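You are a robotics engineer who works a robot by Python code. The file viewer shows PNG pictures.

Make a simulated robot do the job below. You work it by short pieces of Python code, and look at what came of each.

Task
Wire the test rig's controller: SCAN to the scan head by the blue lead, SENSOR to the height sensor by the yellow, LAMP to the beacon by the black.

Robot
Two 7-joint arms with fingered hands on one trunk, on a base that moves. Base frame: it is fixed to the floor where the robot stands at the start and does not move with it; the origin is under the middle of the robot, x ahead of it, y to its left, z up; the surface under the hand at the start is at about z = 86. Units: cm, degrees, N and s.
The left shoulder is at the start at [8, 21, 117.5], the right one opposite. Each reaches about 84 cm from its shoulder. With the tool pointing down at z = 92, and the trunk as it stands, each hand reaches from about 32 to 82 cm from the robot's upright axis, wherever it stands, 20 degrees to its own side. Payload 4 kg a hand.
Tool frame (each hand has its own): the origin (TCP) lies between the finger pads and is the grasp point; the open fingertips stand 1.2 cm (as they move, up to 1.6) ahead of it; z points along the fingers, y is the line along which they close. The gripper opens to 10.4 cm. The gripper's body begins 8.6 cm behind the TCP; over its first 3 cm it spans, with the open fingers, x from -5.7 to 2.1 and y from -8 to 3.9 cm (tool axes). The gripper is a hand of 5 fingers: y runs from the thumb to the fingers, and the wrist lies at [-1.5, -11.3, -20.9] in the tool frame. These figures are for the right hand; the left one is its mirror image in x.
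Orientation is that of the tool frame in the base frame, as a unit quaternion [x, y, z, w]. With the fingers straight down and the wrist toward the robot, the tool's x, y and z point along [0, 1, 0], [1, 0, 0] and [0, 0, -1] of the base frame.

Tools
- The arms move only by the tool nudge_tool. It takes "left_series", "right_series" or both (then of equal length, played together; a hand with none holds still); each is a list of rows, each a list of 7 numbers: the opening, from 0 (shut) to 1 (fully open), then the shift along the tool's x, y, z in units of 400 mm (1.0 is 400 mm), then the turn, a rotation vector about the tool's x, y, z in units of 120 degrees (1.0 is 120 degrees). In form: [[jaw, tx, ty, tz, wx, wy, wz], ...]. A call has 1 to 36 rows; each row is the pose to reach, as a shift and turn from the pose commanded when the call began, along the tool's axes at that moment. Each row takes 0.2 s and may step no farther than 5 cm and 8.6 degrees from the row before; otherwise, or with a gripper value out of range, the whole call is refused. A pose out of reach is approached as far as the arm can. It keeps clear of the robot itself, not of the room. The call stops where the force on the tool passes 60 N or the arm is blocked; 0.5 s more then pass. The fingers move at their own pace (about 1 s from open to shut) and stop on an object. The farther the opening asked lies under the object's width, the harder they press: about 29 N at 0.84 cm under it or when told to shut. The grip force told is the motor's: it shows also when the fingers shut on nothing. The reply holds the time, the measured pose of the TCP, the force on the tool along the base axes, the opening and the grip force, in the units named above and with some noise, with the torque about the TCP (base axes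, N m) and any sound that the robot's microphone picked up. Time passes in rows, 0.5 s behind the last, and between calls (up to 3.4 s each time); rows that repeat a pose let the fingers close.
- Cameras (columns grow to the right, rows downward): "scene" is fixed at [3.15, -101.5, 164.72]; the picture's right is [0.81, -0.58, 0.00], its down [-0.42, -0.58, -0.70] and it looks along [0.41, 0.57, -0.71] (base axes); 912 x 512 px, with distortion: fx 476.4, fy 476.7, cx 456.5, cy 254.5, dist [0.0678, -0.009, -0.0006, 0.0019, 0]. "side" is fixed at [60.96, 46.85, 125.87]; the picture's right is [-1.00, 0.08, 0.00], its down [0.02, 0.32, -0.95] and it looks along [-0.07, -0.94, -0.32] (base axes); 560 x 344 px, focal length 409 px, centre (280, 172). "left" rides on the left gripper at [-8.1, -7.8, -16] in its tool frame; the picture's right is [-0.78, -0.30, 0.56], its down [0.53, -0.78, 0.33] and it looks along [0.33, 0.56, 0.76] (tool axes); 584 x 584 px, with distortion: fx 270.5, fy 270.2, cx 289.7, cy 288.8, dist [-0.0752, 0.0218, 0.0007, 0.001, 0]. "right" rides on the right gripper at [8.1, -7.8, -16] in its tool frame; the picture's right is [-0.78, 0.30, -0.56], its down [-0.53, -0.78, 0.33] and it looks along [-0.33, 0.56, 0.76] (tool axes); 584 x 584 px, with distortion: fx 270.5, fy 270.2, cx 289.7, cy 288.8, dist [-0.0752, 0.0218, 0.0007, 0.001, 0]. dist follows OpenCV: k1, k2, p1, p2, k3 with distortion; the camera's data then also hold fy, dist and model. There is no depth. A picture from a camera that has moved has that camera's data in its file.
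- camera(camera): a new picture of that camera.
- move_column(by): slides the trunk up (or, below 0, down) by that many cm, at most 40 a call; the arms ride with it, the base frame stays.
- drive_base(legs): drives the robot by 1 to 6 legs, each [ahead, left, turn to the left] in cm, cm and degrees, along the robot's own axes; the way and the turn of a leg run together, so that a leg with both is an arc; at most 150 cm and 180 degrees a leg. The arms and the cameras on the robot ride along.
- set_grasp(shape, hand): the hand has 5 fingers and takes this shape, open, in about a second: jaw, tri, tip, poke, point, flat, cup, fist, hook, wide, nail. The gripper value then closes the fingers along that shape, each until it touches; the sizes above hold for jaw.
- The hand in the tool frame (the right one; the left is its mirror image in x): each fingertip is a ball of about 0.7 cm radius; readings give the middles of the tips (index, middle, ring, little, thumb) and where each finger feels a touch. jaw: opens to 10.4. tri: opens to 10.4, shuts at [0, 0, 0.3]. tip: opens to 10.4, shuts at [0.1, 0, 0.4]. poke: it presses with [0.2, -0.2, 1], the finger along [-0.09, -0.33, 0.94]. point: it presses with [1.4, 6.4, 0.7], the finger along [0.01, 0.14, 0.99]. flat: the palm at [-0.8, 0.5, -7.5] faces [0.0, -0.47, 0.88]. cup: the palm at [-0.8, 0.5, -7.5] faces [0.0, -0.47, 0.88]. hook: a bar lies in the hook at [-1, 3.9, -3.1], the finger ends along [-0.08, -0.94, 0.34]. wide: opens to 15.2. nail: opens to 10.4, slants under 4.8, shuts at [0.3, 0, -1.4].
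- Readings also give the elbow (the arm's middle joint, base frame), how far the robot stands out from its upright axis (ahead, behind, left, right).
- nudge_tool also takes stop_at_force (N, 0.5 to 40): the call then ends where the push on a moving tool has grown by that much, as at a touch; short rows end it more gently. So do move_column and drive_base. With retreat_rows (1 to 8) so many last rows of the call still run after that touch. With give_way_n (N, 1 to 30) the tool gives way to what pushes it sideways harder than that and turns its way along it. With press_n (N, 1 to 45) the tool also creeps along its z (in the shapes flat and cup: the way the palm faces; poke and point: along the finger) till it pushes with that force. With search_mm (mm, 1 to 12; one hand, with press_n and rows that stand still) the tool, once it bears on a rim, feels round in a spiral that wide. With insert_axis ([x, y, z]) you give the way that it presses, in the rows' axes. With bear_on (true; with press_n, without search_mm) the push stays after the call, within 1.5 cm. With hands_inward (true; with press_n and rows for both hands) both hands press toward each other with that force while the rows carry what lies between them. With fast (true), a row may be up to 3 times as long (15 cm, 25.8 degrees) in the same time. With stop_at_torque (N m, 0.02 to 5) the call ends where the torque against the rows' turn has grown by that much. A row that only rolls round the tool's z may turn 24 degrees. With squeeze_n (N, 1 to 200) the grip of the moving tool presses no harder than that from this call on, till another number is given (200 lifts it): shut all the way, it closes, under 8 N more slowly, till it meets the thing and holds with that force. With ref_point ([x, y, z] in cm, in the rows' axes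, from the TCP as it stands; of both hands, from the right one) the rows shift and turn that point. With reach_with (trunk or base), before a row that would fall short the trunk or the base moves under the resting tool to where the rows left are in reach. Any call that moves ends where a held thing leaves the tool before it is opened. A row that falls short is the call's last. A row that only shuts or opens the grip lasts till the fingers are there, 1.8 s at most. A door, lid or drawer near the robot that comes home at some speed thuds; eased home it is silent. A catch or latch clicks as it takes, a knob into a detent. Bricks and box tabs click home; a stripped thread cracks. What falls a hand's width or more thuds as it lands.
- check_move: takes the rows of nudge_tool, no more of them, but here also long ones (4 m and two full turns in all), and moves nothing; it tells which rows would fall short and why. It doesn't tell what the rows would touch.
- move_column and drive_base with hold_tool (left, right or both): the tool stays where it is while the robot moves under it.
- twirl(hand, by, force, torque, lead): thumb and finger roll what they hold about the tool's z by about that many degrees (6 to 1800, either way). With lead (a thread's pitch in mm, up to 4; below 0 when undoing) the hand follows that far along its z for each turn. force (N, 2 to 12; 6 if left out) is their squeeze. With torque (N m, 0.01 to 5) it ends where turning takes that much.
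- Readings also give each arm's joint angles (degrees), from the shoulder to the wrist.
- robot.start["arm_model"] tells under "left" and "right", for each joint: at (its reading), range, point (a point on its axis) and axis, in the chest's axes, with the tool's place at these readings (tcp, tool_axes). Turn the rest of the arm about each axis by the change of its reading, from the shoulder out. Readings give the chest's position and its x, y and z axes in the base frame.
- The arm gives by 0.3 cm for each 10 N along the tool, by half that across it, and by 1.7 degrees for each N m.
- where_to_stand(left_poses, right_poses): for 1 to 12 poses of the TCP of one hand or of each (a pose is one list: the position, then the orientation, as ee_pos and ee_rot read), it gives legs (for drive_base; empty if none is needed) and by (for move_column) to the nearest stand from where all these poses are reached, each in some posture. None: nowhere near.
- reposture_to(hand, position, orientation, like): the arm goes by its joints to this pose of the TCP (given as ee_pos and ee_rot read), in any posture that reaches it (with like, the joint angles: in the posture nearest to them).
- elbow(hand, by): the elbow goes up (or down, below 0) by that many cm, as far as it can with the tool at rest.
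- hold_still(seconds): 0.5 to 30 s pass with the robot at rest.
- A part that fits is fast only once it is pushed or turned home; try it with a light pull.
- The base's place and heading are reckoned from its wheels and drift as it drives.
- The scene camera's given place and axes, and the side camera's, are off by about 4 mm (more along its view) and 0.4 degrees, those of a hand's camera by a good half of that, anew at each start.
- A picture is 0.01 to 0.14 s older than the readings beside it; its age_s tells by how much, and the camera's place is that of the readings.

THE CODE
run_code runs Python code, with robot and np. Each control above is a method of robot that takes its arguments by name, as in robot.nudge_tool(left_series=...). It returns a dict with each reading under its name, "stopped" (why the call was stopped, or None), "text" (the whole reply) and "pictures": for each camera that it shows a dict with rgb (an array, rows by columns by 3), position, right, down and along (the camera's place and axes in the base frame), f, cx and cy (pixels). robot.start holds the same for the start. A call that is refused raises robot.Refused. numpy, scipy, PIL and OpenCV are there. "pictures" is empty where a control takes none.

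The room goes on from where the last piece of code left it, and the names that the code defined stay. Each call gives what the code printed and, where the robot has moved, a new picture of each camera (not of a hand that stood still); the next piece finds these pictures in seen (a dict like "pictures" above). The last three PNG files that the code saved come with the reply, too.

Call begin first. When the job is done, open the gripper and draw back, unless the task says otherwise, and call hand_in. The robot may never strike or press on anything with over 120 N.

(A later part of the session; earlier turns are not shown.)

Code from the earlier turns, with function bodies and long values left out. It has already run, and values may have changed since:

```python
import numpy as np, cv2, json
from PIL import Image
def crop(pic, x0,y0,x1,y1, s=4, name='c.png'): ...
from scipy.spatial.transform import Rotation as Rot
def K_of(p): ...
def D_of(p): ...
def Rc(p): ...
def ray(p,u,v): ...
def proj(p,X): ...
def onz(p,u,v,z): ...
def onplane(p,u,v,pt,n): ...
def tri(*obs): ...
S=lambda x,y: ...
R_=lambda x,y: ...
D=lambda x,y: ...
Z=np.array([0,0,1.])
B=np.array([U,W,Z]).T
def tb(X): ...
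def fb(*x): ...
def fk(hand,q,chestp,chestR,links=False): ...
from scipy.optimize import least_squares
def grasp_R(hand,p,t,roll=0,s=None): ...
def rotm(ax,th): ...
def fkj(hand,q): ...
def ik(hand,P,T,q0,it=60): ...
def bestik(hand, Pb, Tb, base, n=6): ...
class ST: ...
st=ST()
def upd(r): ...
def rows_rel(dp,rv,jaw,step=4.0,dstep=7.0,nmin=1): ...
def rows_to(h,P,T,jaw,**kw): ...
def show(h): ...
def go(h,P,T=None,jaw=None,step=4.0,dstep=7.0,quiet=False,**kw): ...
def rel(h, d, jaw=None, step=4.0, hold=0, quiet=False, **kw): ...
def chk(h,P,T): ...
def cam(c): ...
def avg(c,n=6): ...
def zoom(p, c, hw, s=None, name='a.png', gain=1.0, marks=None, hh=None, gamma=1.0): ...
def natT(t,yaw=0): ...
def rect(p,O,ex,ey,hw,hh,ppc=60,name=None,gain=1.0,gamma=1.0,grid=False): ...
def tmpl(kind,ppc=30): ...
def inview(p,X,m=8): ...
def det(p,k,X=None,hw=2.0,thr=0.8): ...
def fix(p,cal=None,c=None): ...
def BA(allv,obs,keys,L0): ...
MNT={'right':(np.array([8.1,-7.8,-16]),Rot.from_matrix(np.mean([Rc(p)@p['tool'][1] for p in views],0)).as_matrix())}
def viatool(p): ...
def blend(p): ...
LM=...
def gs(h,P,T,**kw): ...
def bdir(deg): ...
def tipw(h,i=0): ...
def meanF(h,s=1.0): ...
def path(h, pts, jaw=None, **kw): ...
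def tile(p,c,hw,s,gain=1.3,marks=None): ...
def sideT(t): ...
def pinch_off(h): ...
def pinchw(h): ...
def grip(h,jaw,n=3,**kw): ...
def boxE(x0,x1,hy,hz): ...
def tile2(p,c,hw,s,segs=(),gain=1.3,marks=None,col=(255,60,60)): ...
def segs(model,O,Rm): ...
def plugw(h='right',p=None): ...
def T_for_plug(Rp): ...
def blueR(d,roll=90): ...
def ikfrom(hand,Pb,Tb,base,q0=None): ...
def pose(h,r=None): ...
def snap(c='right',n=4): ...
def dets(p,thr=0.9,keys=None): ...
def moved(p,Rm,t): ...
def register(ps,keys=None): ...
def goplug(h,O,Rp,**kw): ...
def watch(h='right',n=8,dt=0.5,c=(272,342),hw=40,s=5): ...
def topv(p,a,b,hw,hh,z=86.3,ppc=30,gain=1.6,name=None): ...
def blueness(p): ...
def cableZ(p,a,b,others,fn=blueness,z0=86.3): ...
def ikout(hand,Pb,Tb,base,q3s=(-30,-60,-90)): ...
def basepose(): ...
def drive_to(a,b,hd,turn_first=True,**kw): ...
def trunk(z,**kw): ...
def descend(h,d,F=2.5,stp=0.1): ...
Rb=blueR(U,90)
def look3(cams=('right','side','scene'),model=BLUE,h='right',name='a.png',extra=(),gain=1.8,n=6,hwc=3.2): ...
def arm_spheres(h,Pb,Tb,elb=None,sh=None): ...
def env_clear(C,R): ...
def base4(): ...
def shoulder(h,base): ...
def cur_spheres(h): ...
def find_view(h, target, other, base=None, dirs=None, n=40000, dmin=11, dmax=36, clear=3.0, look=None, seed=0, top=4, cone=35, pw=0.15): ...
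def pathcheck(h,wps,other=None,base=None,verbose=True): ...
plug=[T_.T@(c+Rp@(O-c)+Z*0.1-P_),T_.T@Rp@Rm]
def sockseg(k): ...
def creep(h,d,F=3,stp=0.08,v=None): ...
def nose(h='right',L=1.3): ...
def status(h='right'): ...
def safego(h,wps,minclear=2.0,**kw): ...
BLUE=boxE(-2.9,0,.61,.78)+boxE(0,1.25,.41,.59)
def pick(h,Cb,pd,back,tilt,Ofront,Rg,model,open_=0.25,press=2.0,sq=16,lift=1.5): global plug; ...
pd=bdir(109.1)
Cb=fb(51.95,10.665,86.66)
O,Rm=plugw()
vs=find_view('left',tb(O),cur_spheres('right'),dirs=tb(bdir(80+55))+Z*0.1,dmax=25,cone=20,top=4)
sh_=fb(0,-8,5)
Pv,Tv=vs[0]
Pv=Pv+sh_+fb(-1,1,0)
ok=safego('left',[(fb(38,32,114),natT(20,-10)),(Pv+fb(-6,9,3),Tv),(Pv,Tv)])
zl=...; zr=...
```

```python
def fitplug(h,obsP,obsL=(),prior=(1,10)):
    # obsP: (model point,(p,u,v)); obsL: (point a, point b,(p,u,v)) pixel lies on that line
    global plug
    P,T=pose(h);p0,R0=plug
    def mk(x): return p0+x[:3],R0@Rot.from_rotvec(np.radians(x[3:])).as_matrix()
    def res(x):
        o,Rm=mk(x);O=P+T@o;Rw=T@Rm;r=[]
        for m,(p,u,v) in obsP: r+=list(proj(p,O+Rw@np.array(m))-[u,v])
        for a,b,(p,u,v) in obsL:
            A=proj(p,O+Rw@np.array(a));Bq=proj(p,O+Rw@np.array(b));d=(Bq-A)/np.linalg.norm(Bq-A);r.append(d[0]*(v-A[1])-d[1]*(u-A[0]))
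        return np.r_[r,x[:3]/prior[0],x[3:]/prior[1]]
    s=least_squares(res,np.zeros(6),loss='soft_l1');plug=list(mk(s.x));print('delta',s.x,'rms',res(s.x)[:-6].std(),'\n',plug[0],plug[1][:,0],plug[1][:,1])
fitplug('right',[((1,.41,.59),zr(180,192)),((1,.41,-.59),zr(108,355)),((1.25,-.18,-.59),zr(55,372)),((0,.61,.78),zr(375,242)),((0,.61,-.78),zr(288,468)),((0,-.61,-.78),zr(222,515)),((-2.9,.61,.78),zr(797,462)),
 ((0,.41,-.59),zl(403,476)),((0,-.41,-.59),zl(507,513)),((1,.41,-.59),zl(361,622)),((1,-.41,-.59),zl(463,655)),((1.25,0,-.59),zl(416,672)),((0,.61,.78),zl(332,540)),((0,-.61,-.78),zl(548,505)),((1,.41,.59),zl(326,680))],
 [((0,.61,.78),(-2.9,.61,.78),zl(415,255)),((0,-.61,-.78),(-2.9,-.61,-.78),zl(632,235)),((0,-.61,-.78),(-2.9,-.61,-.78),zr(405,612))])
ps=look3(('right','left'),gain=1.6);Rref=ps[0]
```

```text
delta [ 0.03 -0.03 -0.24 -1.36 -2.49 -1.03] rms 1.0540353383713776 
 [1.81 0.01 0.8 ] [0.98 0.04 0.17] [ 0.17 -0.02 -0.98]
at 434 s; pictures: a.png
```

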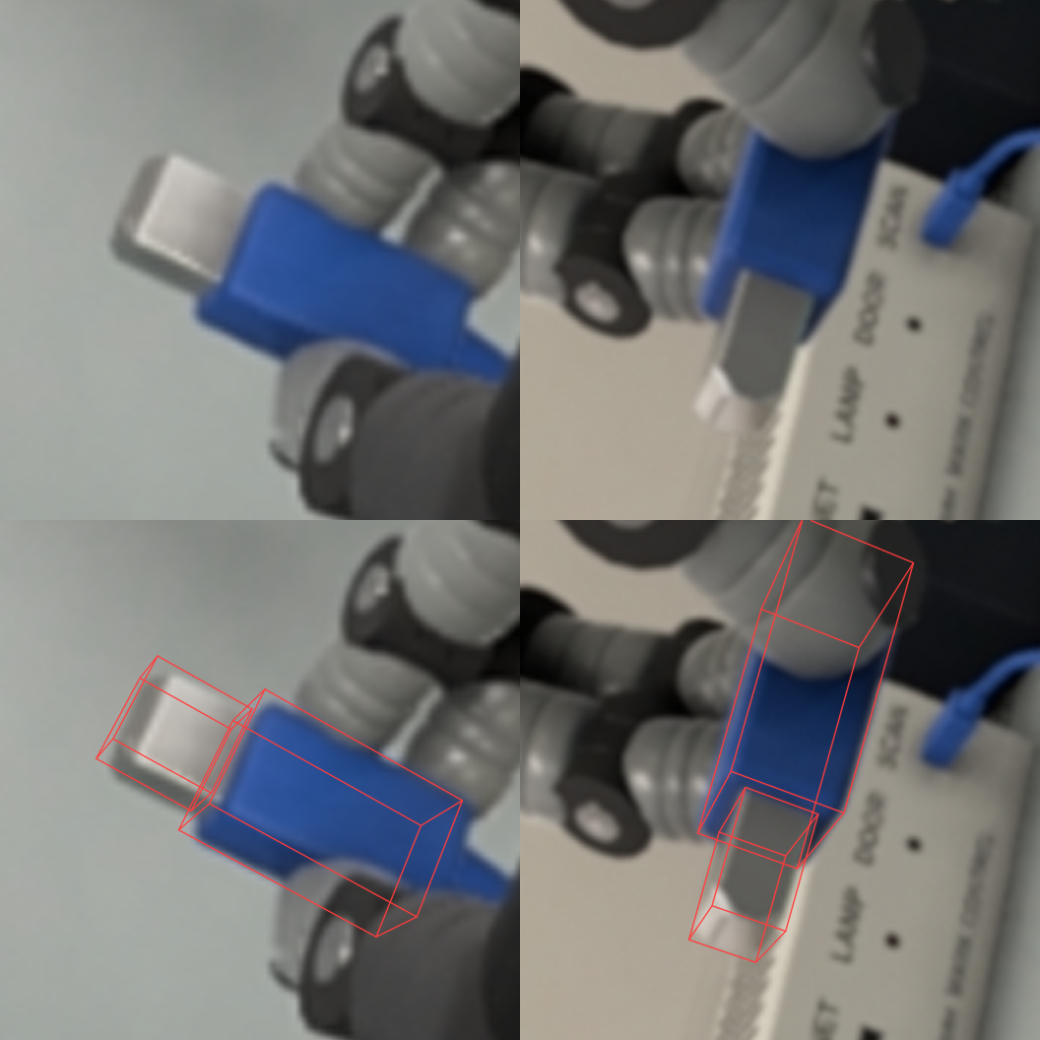

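```python
def own(p):
    q=dict(p['raw']);return fix(viatool(q))
def fitplug(h,obsP,obsL=(),prior=(1,10),slack=0.15,pr=None):
    global plug
    P,T=pose(h);p0,R0=plug;cache={}
    def cm(p,x):
        if p['cam']==h:
            if id(p) not in cache: cache[id(p)]=own(p)
            return cache[id(p)]
        q=dict(p);q['position']=p['position']+x[6:9];return q
    def mk(x): return p0+x[:3],R0@Rot.from_rotvec(np.radians(x[3:6])).as_matrix()
    def res(x):
        o,Rm=mk(x);O=P+T@o;Rw=T@Rm;r=[]
        for m,(p,u,v) in obsP: r+=list(proj(cm(p,x),O+Rw@np.array(m))-[u,v])
        for a,b,(p,u,v) in obsL:
            p=cm(p,x);A=proj(p,O+Rw@np.array(a));Bq=proj(p,O+Rw@np.array(b));d=(Bq-A)/np.linalg.norm(Bq-A);r.append(d[0]*(v-A[1])-d[1]*(u-A[0]))
        return np.r_[np.array(r)/0.7,x[:3]/prior[0],x[3:6]/prior[1],x[6:]/slack]
    s=least_squares(res,np.zeros(9),loss='soft_l1');plug=list(mk(s.x));print('delta',s.x,'rms',res(s.x)[:-9].std()*.7,'\n',plug[0],plug[1][:,0],plug[1][:,1])
def look3(cams=('right','side','scene'),model=None,h='right',name='a.png',extra=(),gain=1.8,n=6,hwc=3.2):
    model=model or BLUE;O,Rm=plugw(h);ps=[snap(c,n) for c in cams];ims=[]
    for p in ps:
        if p['cam']==h: p=own(p)
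        d=np.linalg.norm(p['position']-O);hw=int(hwc*p['f']/d);s=int(np.ceil(260/hw));sg=model(O,Rm,p) if callable(model) else segs(model,O,Rm)
        im=tile2(p,O-Rm[:,0]*0.5,hw,s,list(sg)+list(extra),gain=gain);im0=tile2(p,O-Rm[:,0]*0.5,hw,s,(),gain=gain)
        ims.append(np.vstack([cv2.resize(im0,(520,520)),cv2.resize(im,(520,520),interpolation=cv2.INTER_AREA)]))
    Image.fromarray(np.hstack(ims)).save(name);return ps
fitplug('right',[((1,.41,.59),zr(180,192)),((1,.41,-.59),zr(108,355)),((1.25,-.18,-.59),zr(55,372)),((0,.61,.78),zr(375,242)),((0,.61,-.78),zr(288,468)),((0,-.61,-.78),zr(222,515)),((-2.9,.61,.78),zr(797,462)),
 ((0,.41,-.59),zl(403,476)),((0,-.41,-.59),zl(507,513)),((1,.41,-.59),zl(361,622)),((1,-.41,-.59),zl(463,655)),((1.25,0,-.59),zl(416,672)),((0,.61,.78),zl(332,540)),((0,-.61,-.78),zl(548,505)),((1,.41,.59),zl(326,680))],
 [((0,.61,.78),(-2.9,.61,.78),zl(415,255)),((0,-.61,-.78),(-2.9,-.61,-.78),zl(632,235)),((0,-.61,-.78),(-2.9,-.61,-.78),zr(405,612))])
ps=look3(('right','left'),gain=1.6);print(st.r['right_fingertips'],st.r['right_touch'])
```

```text
delta [-0.   -0.04 -0.01  0.74  0.91  0.03  0.01 -0.12  0.01] rms 0.8573963165908138 
 [ 1.81 -0.03  0.79] [0.98 0.03 0.17] [ 0.17 -0.01 -0.98]
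[[0.85, 1.23, 0.42], [-0.95, 1.33, 0.32], [-2.53, -0.46, -6.62], [-3.65, -0.57, -7.05], [0.0, -1.29, 0.28]] [[0.8, 0.84, 0.45], [-0.88, 0.77, 0.32], None, None, [0.01, -0.82, 0.27]]
at 434 s; pictures: a.png
```

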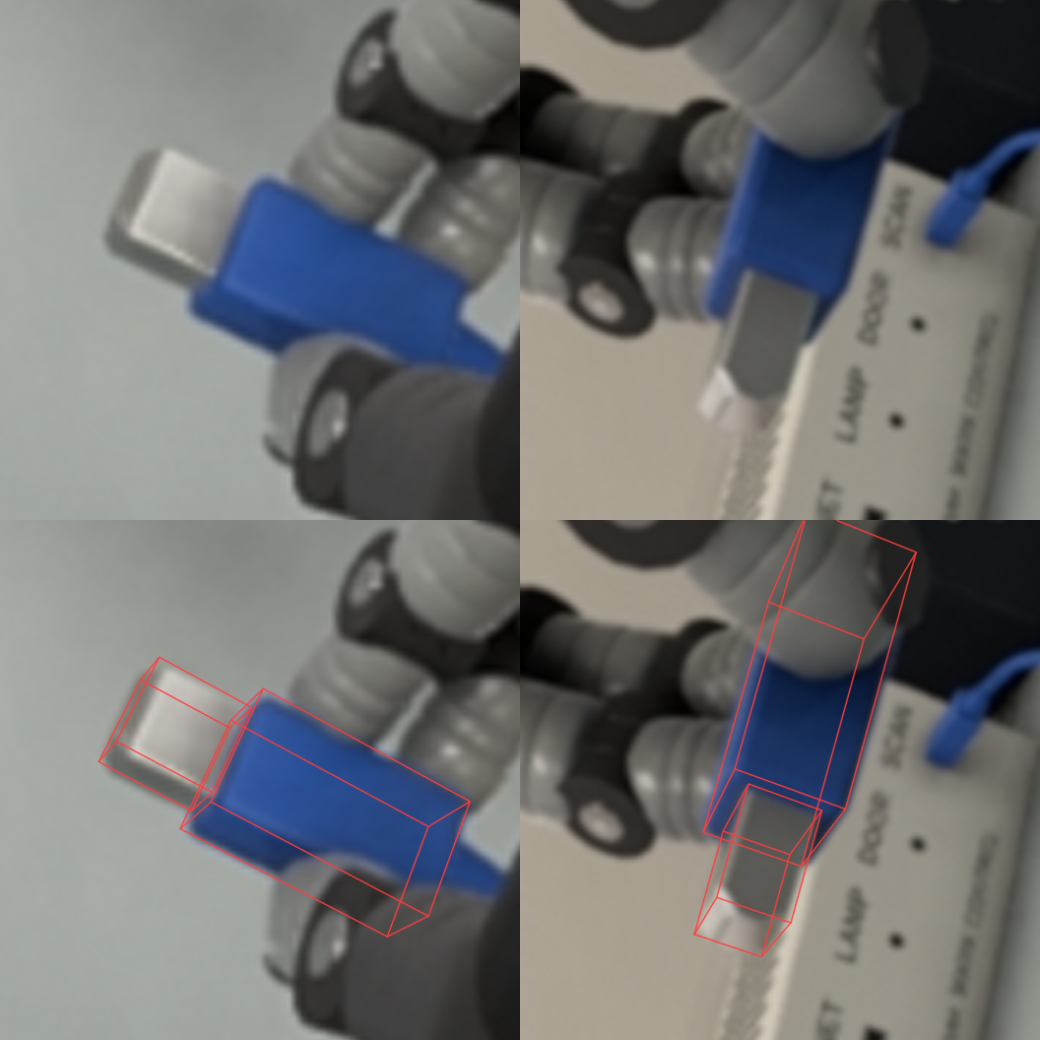

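```python
safego('left',[(Pv+fb(-6,9,3),Tv),(fb(38,32,114),natT(20,-10)),(fb(18,48,114),natT(0,20))])
trunk(129,hold_tool='right');show('right');show('left')
def plugT(O,Rp): T=Rp@plug[1].T;return np.array(O)-T@plug[0],T
safego('right',[plugT(fb(56,-26,108),blueR(bdir(50),90))],step=1.5,dstep=3)
print(st.r['right_fingertips'],st.r.get('right_touch'))
for base in [(17,-10,20,129),(17,-8,15,129),(19,-8,10,129),(16,-5,20,129)]:
    P,T=plugT(LM['DATA'],Rb);print(base,ikfrom('right',tb(P),B.T@T,base))
```

```text
left bench [ 18.08  48.15 114.22] F [0.28 0.1  0.6 ] w 1.22 g 0.0 q [93.6, 83.1, -34.2, 113.1, 93.7, -109.0, 16.8] elb [-11.09  49.86 111.32]
chest z 128.73
right bench [ 53.73  -1.87 102.7 ] F [ 0.44 -0.06  0.1 ] w 1.03 g 15.3 q [52.2, 80.5, -96.9, 112.7, 41.0, -80.5, 97.1] elb [ 37.99 -34.99 124.07]
left bench [ 17.83  48.06 126.22] F [-0.25 -0.19  0.8 ] w 1.22 g 0.1 q [94.0, 83.4, -34.5, 113.2, 94.0, -108.6, 16.8] elb [-11.27  49.63 123.45]
right bench [ 54.56 -27.55 108.55] F [-0.64  0.62 -0.6 ] w 1.06 g 15.7 q [92.2, 85.1, -89.5, 115.2, 50.6, -78.4, 87.0] elb [ 21.32 -46.17 127.41]
[[0.93, 1.25, 0.39], [-0.84, 1.18, 0.25], [-2.53, -0.46, -6.62], [-3.65, -0.57, -7.05], [0.02, -1.29, 0.28]] [[0.95, 0.73, 0.35], [-0.8, 0.77, 0.27], None, None, [0.01, -0.83, 0.28]]
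(17, -10, 20, 129) (array([ 64.,  65., -89.,  64.,  29., -87., 118.]), np.float64(0.0), 28, array([ 50., -47., 116.]))
(17, -8, 15, 129) (array([ 56.,  65., -88.,  59.,  30., -84., 116.]), np.float64(0.0), 31, array([ 49., -46., 117.]))
(19, -8, 10, 129) (array([ 51.,  65., -88.,  61.,  30., -86., 118.]), np.float64(0.0), 29, array([ 49., -46., 116.]))
(16, -5, 20, 129) (array([ 66.,  66., -87.,  58.,  30., -81., 112.]), np.float64(0.0), 34, array([ 48., -43., 117.]))
at 447 s; pictures: scene, right, left, side
```

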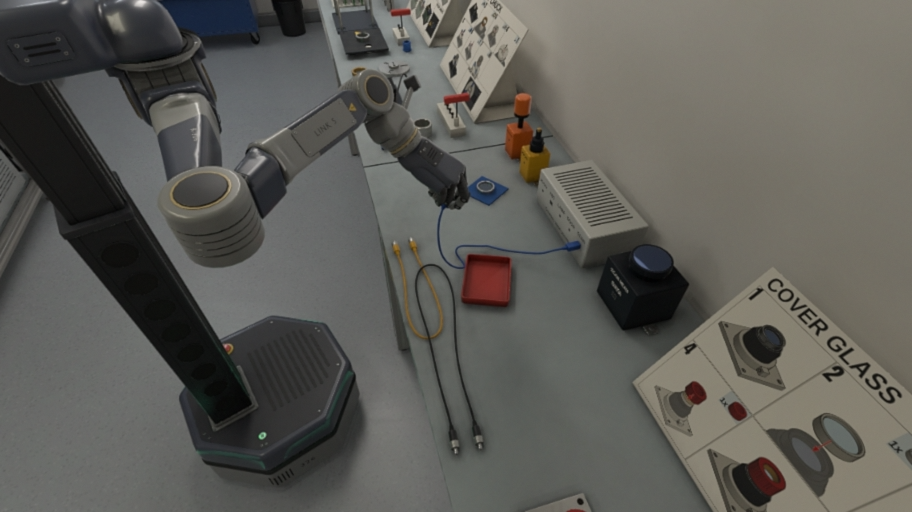

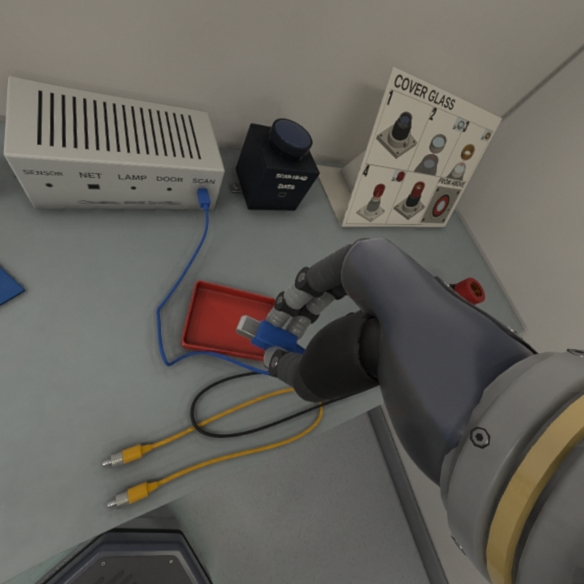

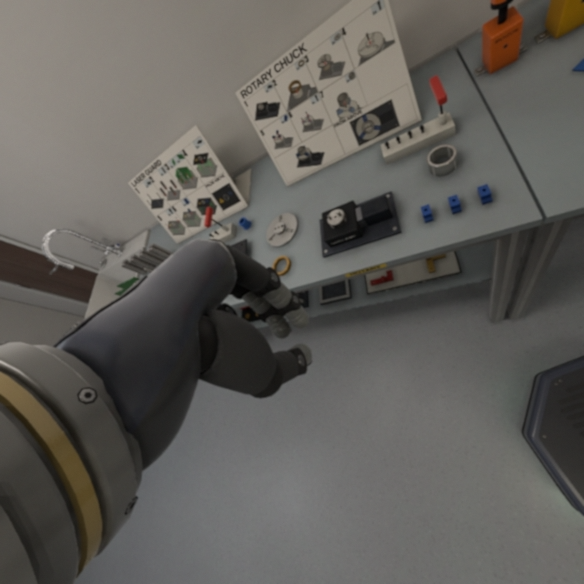

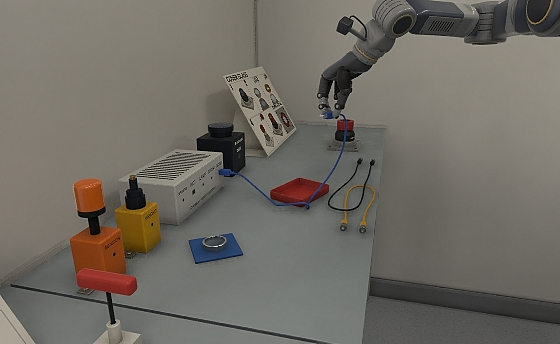

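```python
safego('right',[plugT(fb(56,-26,121),blueR(bdir(50),90)),plugT(fb(56,-40,121),blueR(bdir(35),90))],step=1.5,dstep=3)
Image.fromarray(np.hstack([tile(snap('scene',2),fb(64,-32,95),110,3),tile(snap('side',2),fb(64,-32,100),110,3)])).save('a.png')
```

```text
right bench [ 54.35 -41.28 121.4 ] F [-0.6  -0.11 -0.6 ] w 1.11 g 15.7 q [100.6, 97.3, -70.4, 97.8, 68.8, -87.3, 71.4] elb [ 16.83 -46.68 132.66]
at 452 s; pictures: scene, right, side, a.png
```

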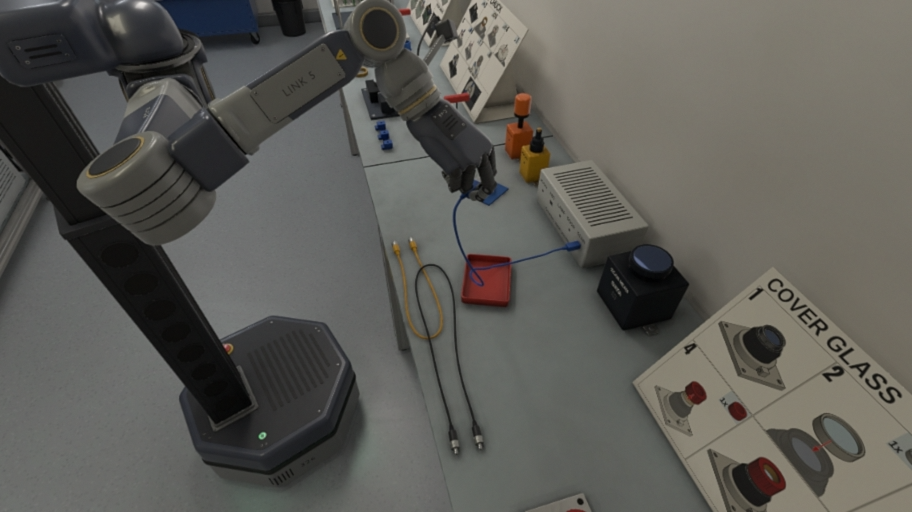

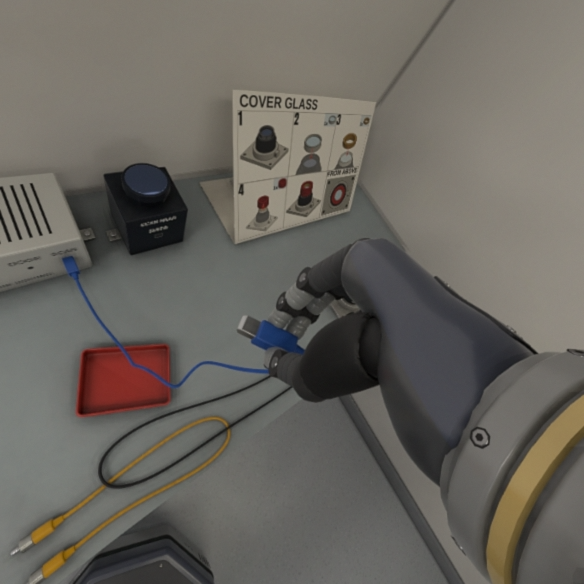

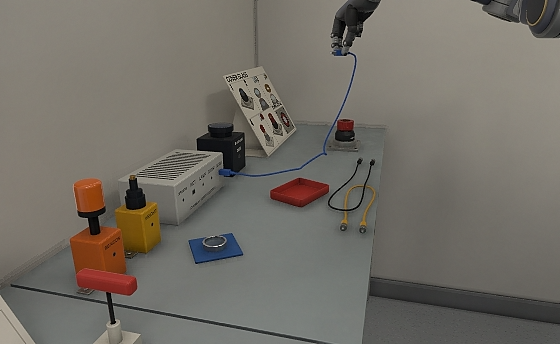

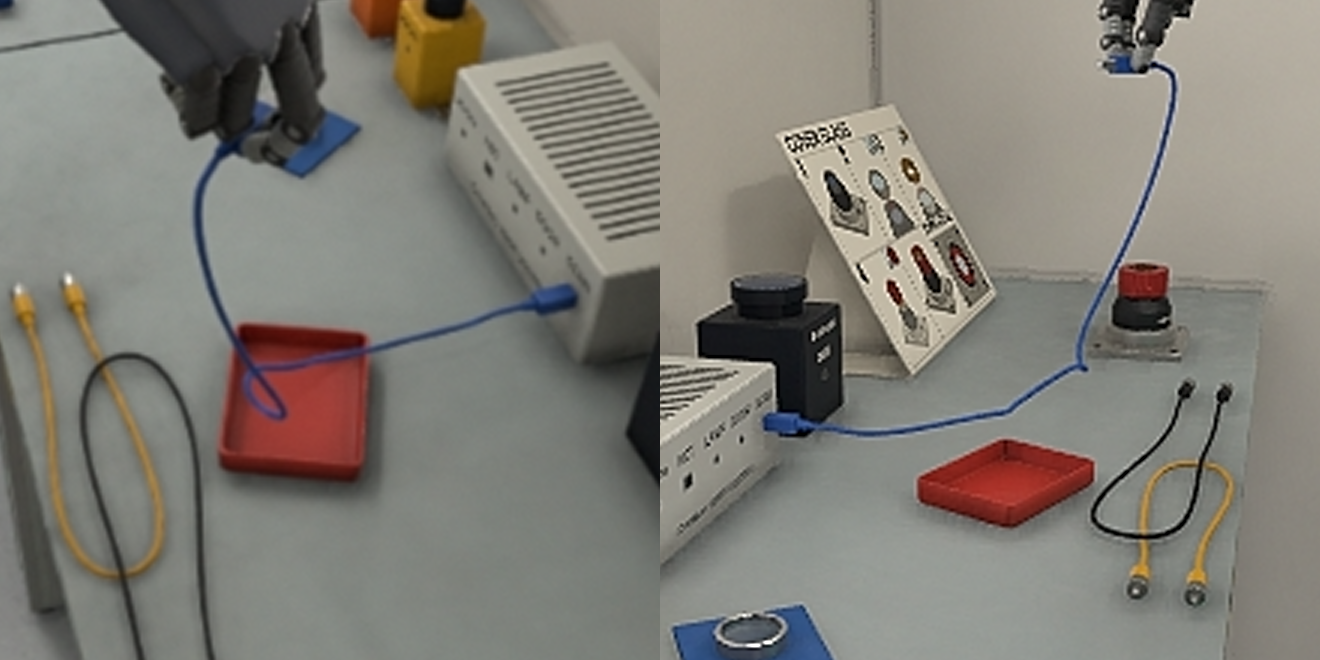

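```python
safego('right',[plugT(fb(52,-42,115),blueR(bdir(20),90))],step=1.5,dstep=3)
drive_to(16,-6,19.5)
safego('right',[plugT(fb(68,-46,104),blueR(bdir(10),90))],step=1.5,dstep=3);upd(robot.hold_still(seconds=0.5));Ra=snap()
Image.fromarray(np.hstack([tile(snap('scene',2),fb(64,-38,92),110,3),tile(snap('side',2),fb(64,-38,95),110,3)])).save('a.png');print(dets(Ra))
```

```text
right bench [ 50.23 -42.91 115.62] F [ 0.22  0.29 -1.2 ] w 1.07 g 15.9 q [105.6, 91.1, -78.9, 107.1, 58.3, -89.8, 89.3] elb [ 14.31 -46.84 130.42]
base [15.63 -5.36 19.83] chest z 130.54
right bench [ 65.88 -46.17 104.56] F [-0.81 -0.39 -0.4 ] w 1.02 g 16.1 q [101.9, 80.5, -94.7, 109.6, 42.0, -90.7, 109.8] elb [ 32.61 -52.36 125.23]
{'DATA': array([ 98.84, 276.89])}
at 459 s; pictures: scene, right, left, side, a.png
```

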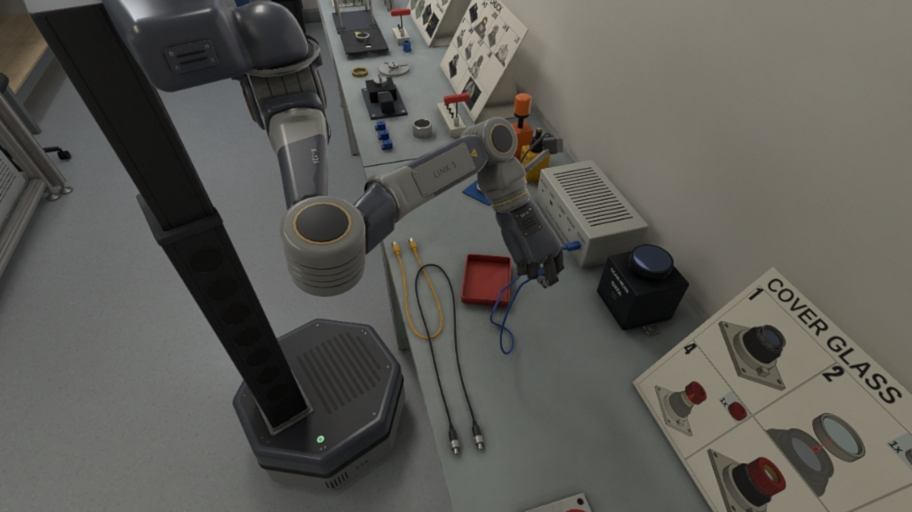

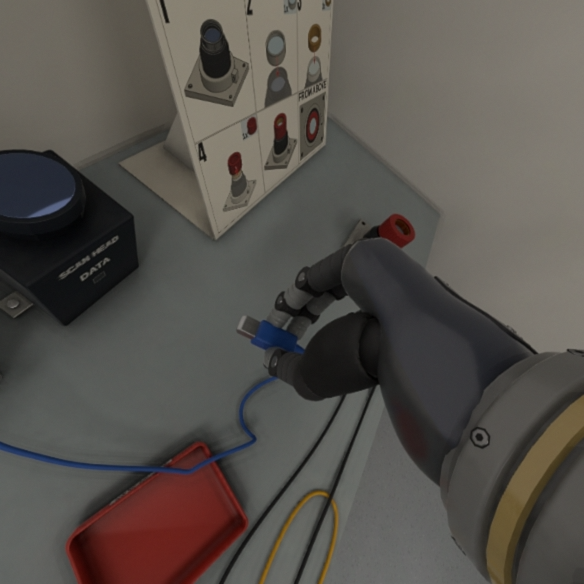

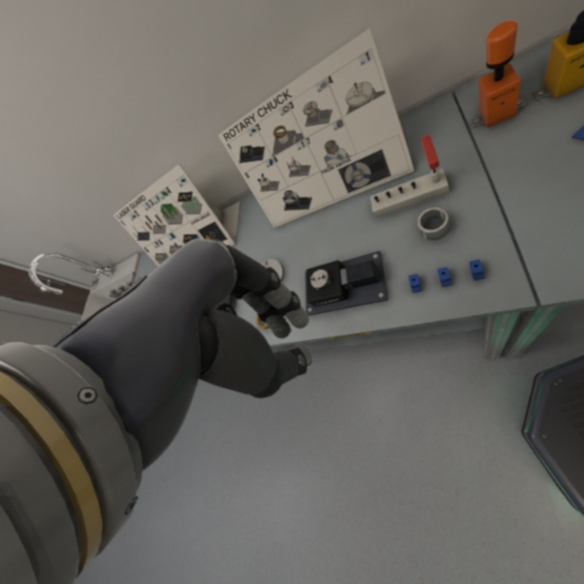

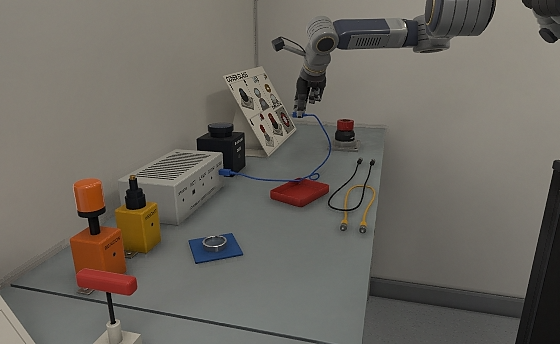

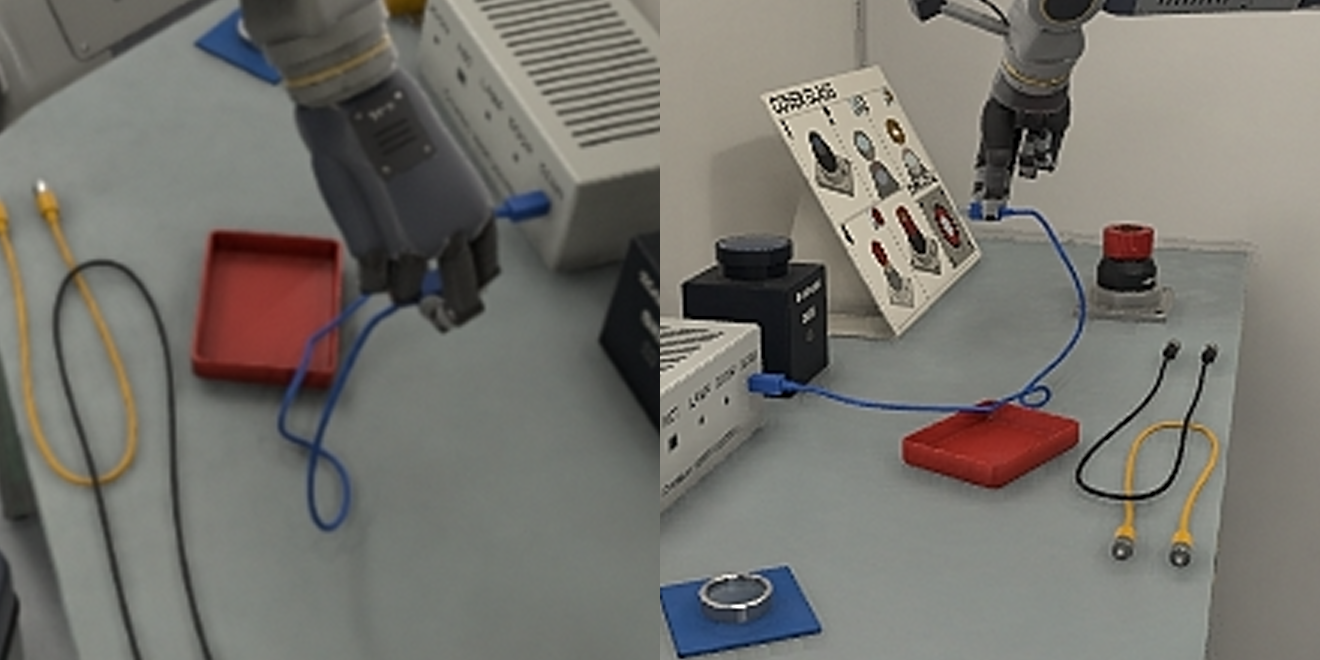

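```python
def gsp(h,O,Rp,**kw):
    P,T=plugT(O,Rp);go(h,P,T,quiet=True,step=1.5,dstep=3,**kw);upd(robot.hold_still(seconds=0.5));return snap(h,6)
R1=gsp('right',fb(70,-40,98),blueR(bdir(25),90))
R2=gsp('right',fb(72,-45,93),Rb)
R3=gsp('right',fb(75,-45,91.1),Rb)
keys=['SENSOR','NET','LAMP','DOOR','DATA']
for p in(Ra,R1,R2,R3): print({k:(uv-proj(p,LM[k])).round(1) for k,uv in dets(p,keys=keys).items()})
register([Ra,R1,R2,R3],keys=keys)
R3=snap('right',8);print({k:(uv-proj(R3,LM[k])).round(1) for k,uv in dets(R3,keys=keys).items()});show('right')
ps=look3(('right','side','scene'),extra=sockseg('DATA'))
```

```text
{'DATA': array([1. , 0.2])}
{'DATA': array([0.1, 1.1])}
{'DATA': array([1.4, 0.9])}
{'DATA': array([1.5, 1.8])}
reg [ 0.12 -0.02 -0.    0.01] rms 0.32823264336228275 [['DATA'], ['DATA'], ['DATA'], ['DATA']]
{'DATA': array([0. , 0.5])}
right bench [ 73.07 -45.15  91.68] F [ 0.51 -0.24  0.7 ] w 1.06 g 16.0 q [82.8, 65.3, -100.6, 82.5, 29.2, -86.0, 122.1] elb [ 41.41 -48.3  117.88]
at 465 s; pictures: scene, right, side, a.png
```

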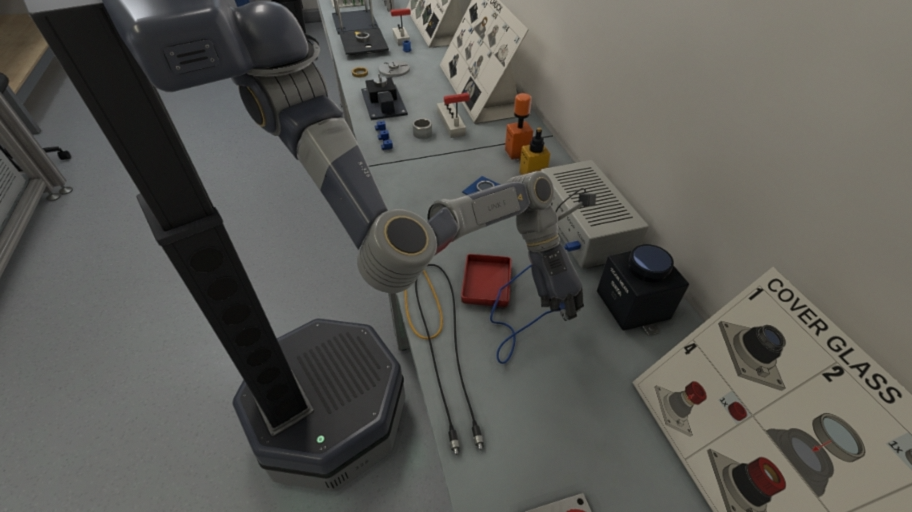

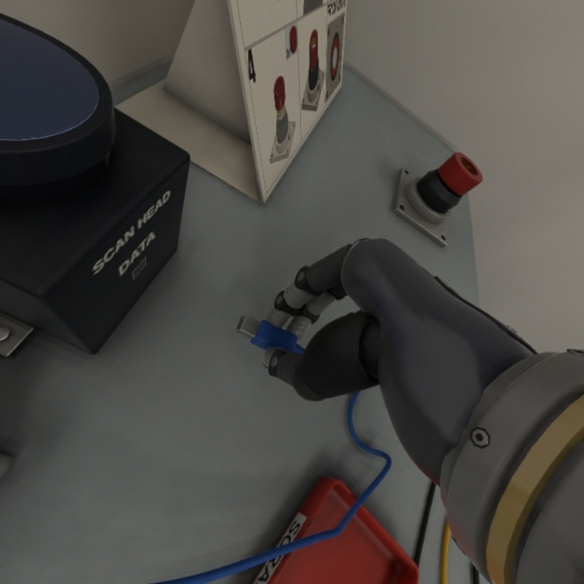

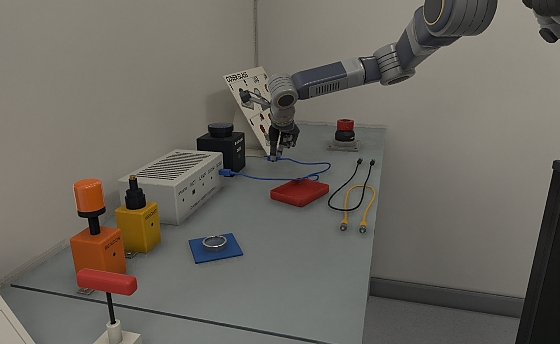

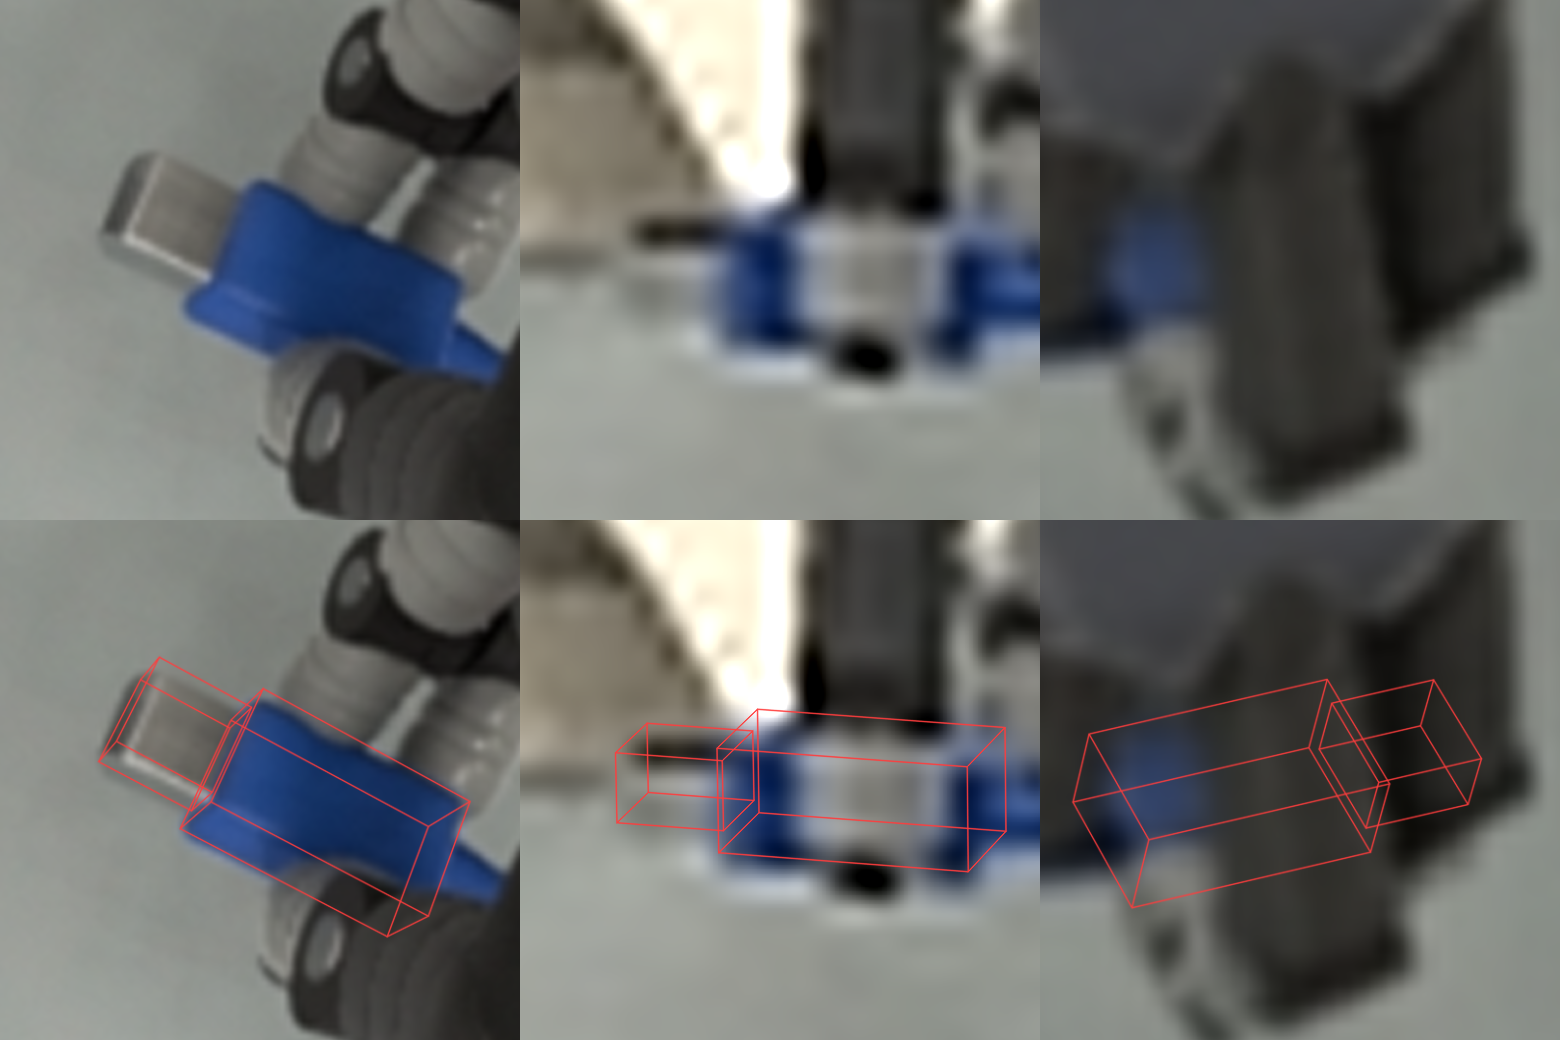

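```python
def tool_est(h):
    # mean of the TCP reading and the camera's pose reading
    p=snap(h,1)['raw'];P,T=pose(h);m=MNT[h];v=viatool(p);Pm=P+(p['position']-v['position']);return Pm,T
def approach(h,k,L,gap=0.6,n=4,off=np.zeros(3)):
    tgt=tb(LM[k]);E=[];a0=nose(h,L)[0];d=(tgt[0]-gap-a0)/n
    for i in range(n+1):
        if i: rel(h,[d,0,0],step=0.5,quiet=True,stop_at_force=5);upd(robot.hold_still(seconds=0.5))
        P,T=tool_est(h);x=tb(P+T@(plug[0]+off+plug[1][:,0]*L))-tgt;E.append(x-[d*(i-n),0,0])
    E=np.array(E);print(E);return E
E=approach('right','DATA',1.25,gap=0.7,off=np.array([-0.03,-0.07,0]))
print('axis',tb(plugw()[1][:,0]),tb(plugw()[1][:,1]))
ps=look3(('right','side','scene'),extra=sockseg('DATA'))
```

```text
[[-0.77  0.05  0.13]
 [-0.76  0.18  0.25]
 [-0.86  0.23  0.19]
 [-0.69  0.1   0.08]
 [-0.66  0.22  0.03]]
axis [ 1.   -0.01 -0.  ] [0. 0. 1.]
at 473 s; pictures: scene, right, side, a.png
```

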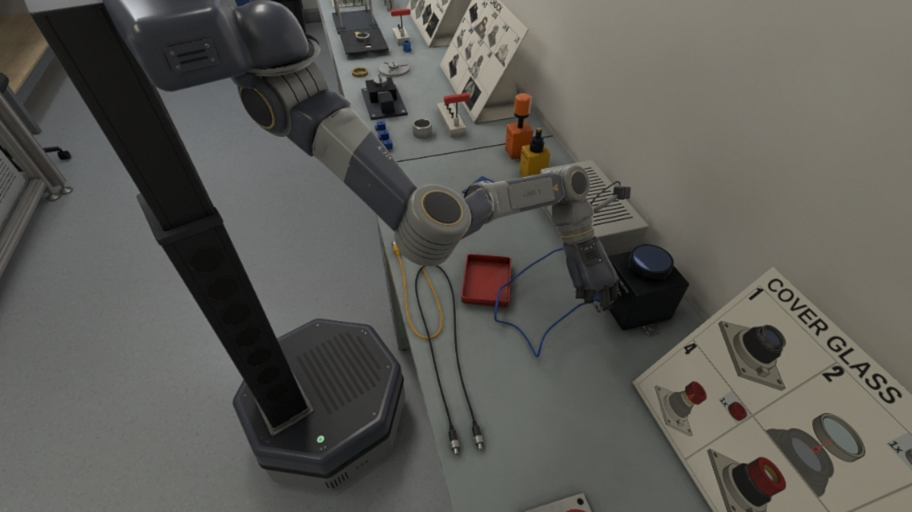

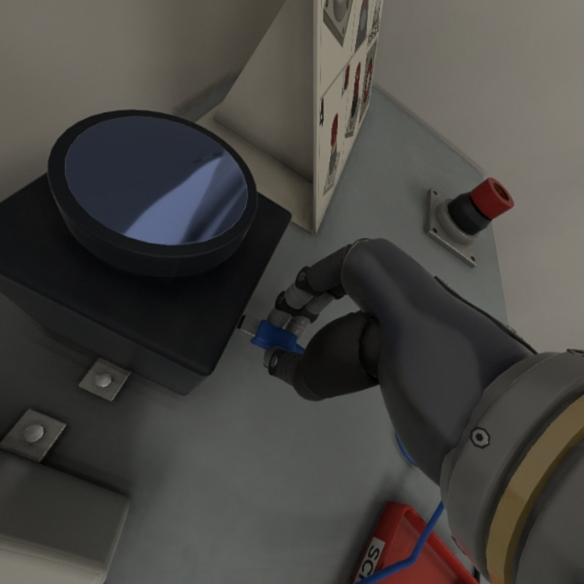

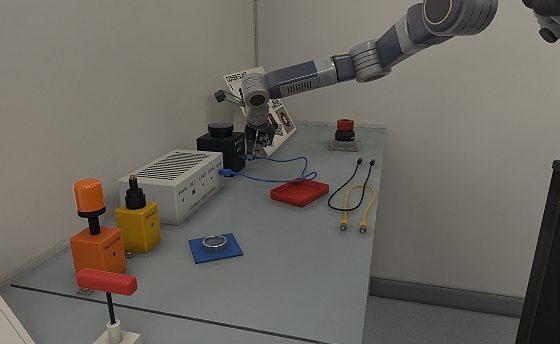

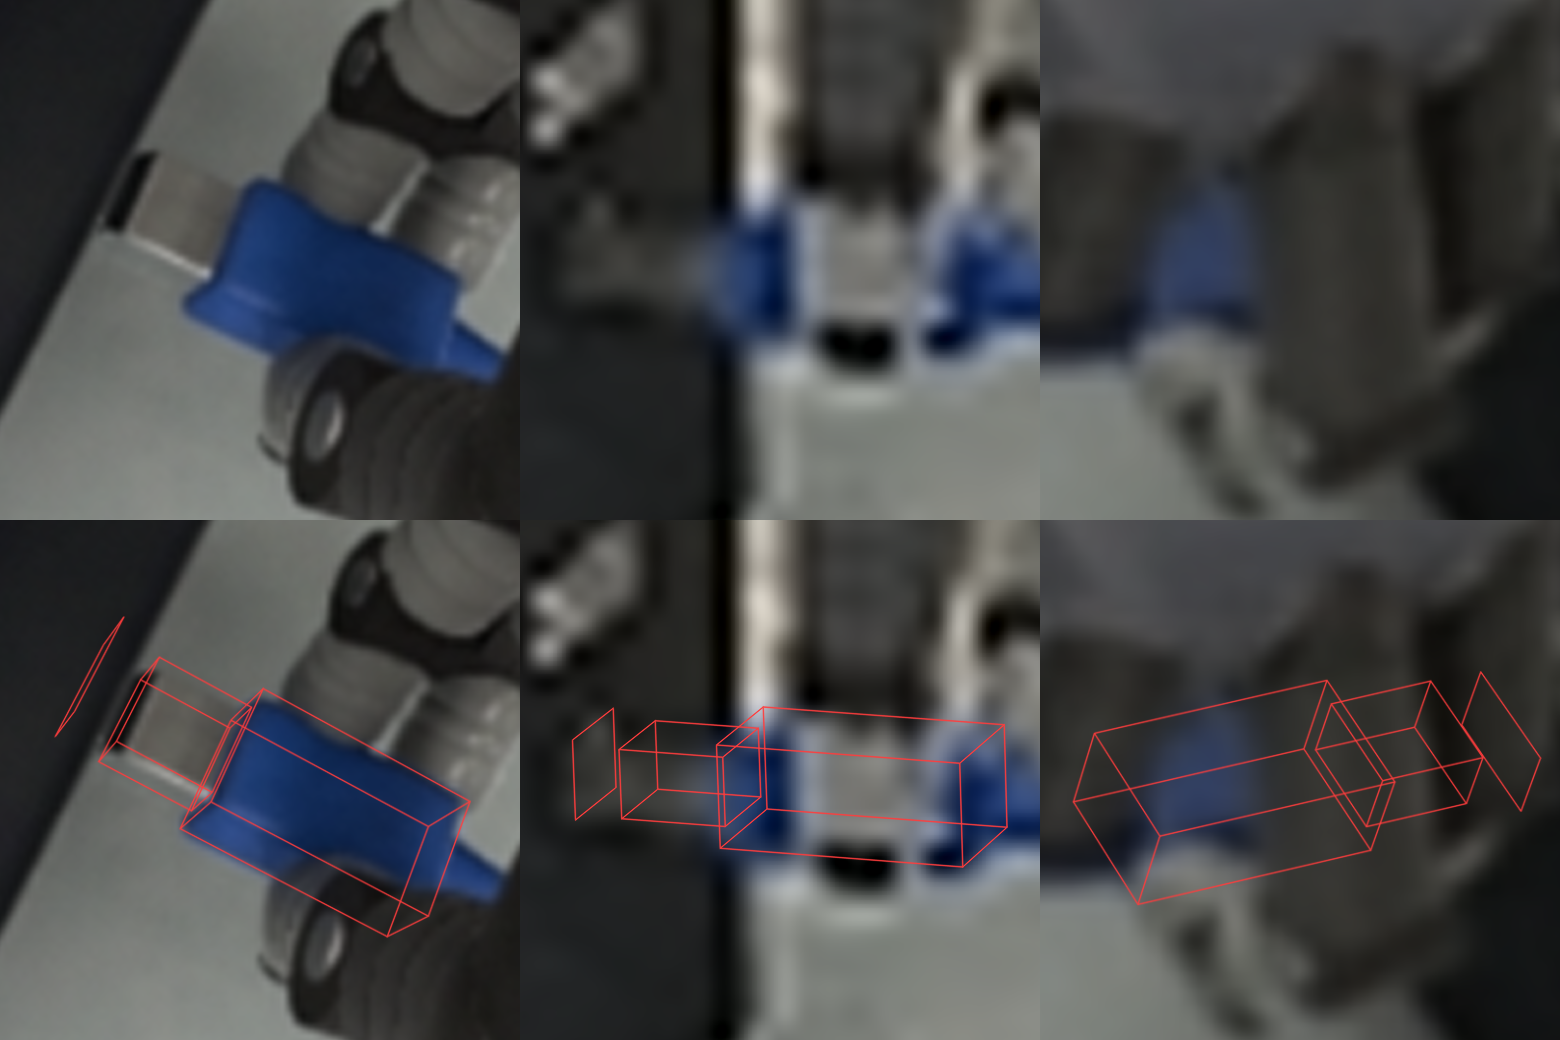

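```python
def nose(h='right',L=None):
    O,Rm=plugw(h);return tb(O+Rm[:,0]*(NL if L is None else L))
NL=1.25
rel('right',[0.2,-0.16,-0.05],step=0.1,quiet=True)
creep('right',1.1,F=3,stp=0.06);status()
creep('right',0.6,F=6,stp=0.05);status()
ps=look3(('right','side','scene'),extra=sockseg('DATA'))
```

```text
STOPPED: stopped in row 17 (right hand): the force on the tool changed by as much as was asked; the commanded pose now lies on the row's line, as far along as the tool got
F [-1.42 -0.58 -0.01] M [-0.01  0.01  0.01] nose [ 84.24 -45.13  91.24] tips [0.76 1.26 0.37] [-0.78  1.22  0.23] [-0.02 -1.25  0.25] w 1.06
F [-5.38 -0.64  0.56] M [-0.02  0.   -0.05] nose [ 84.5  -45.03  91.17] tips [0.76 1.26 0.37] [-0.78  1.3   0.24] [-0.06 -1.25  0.27] w 0.96
at 482 s; pictures: scene, right, side, a.png
```

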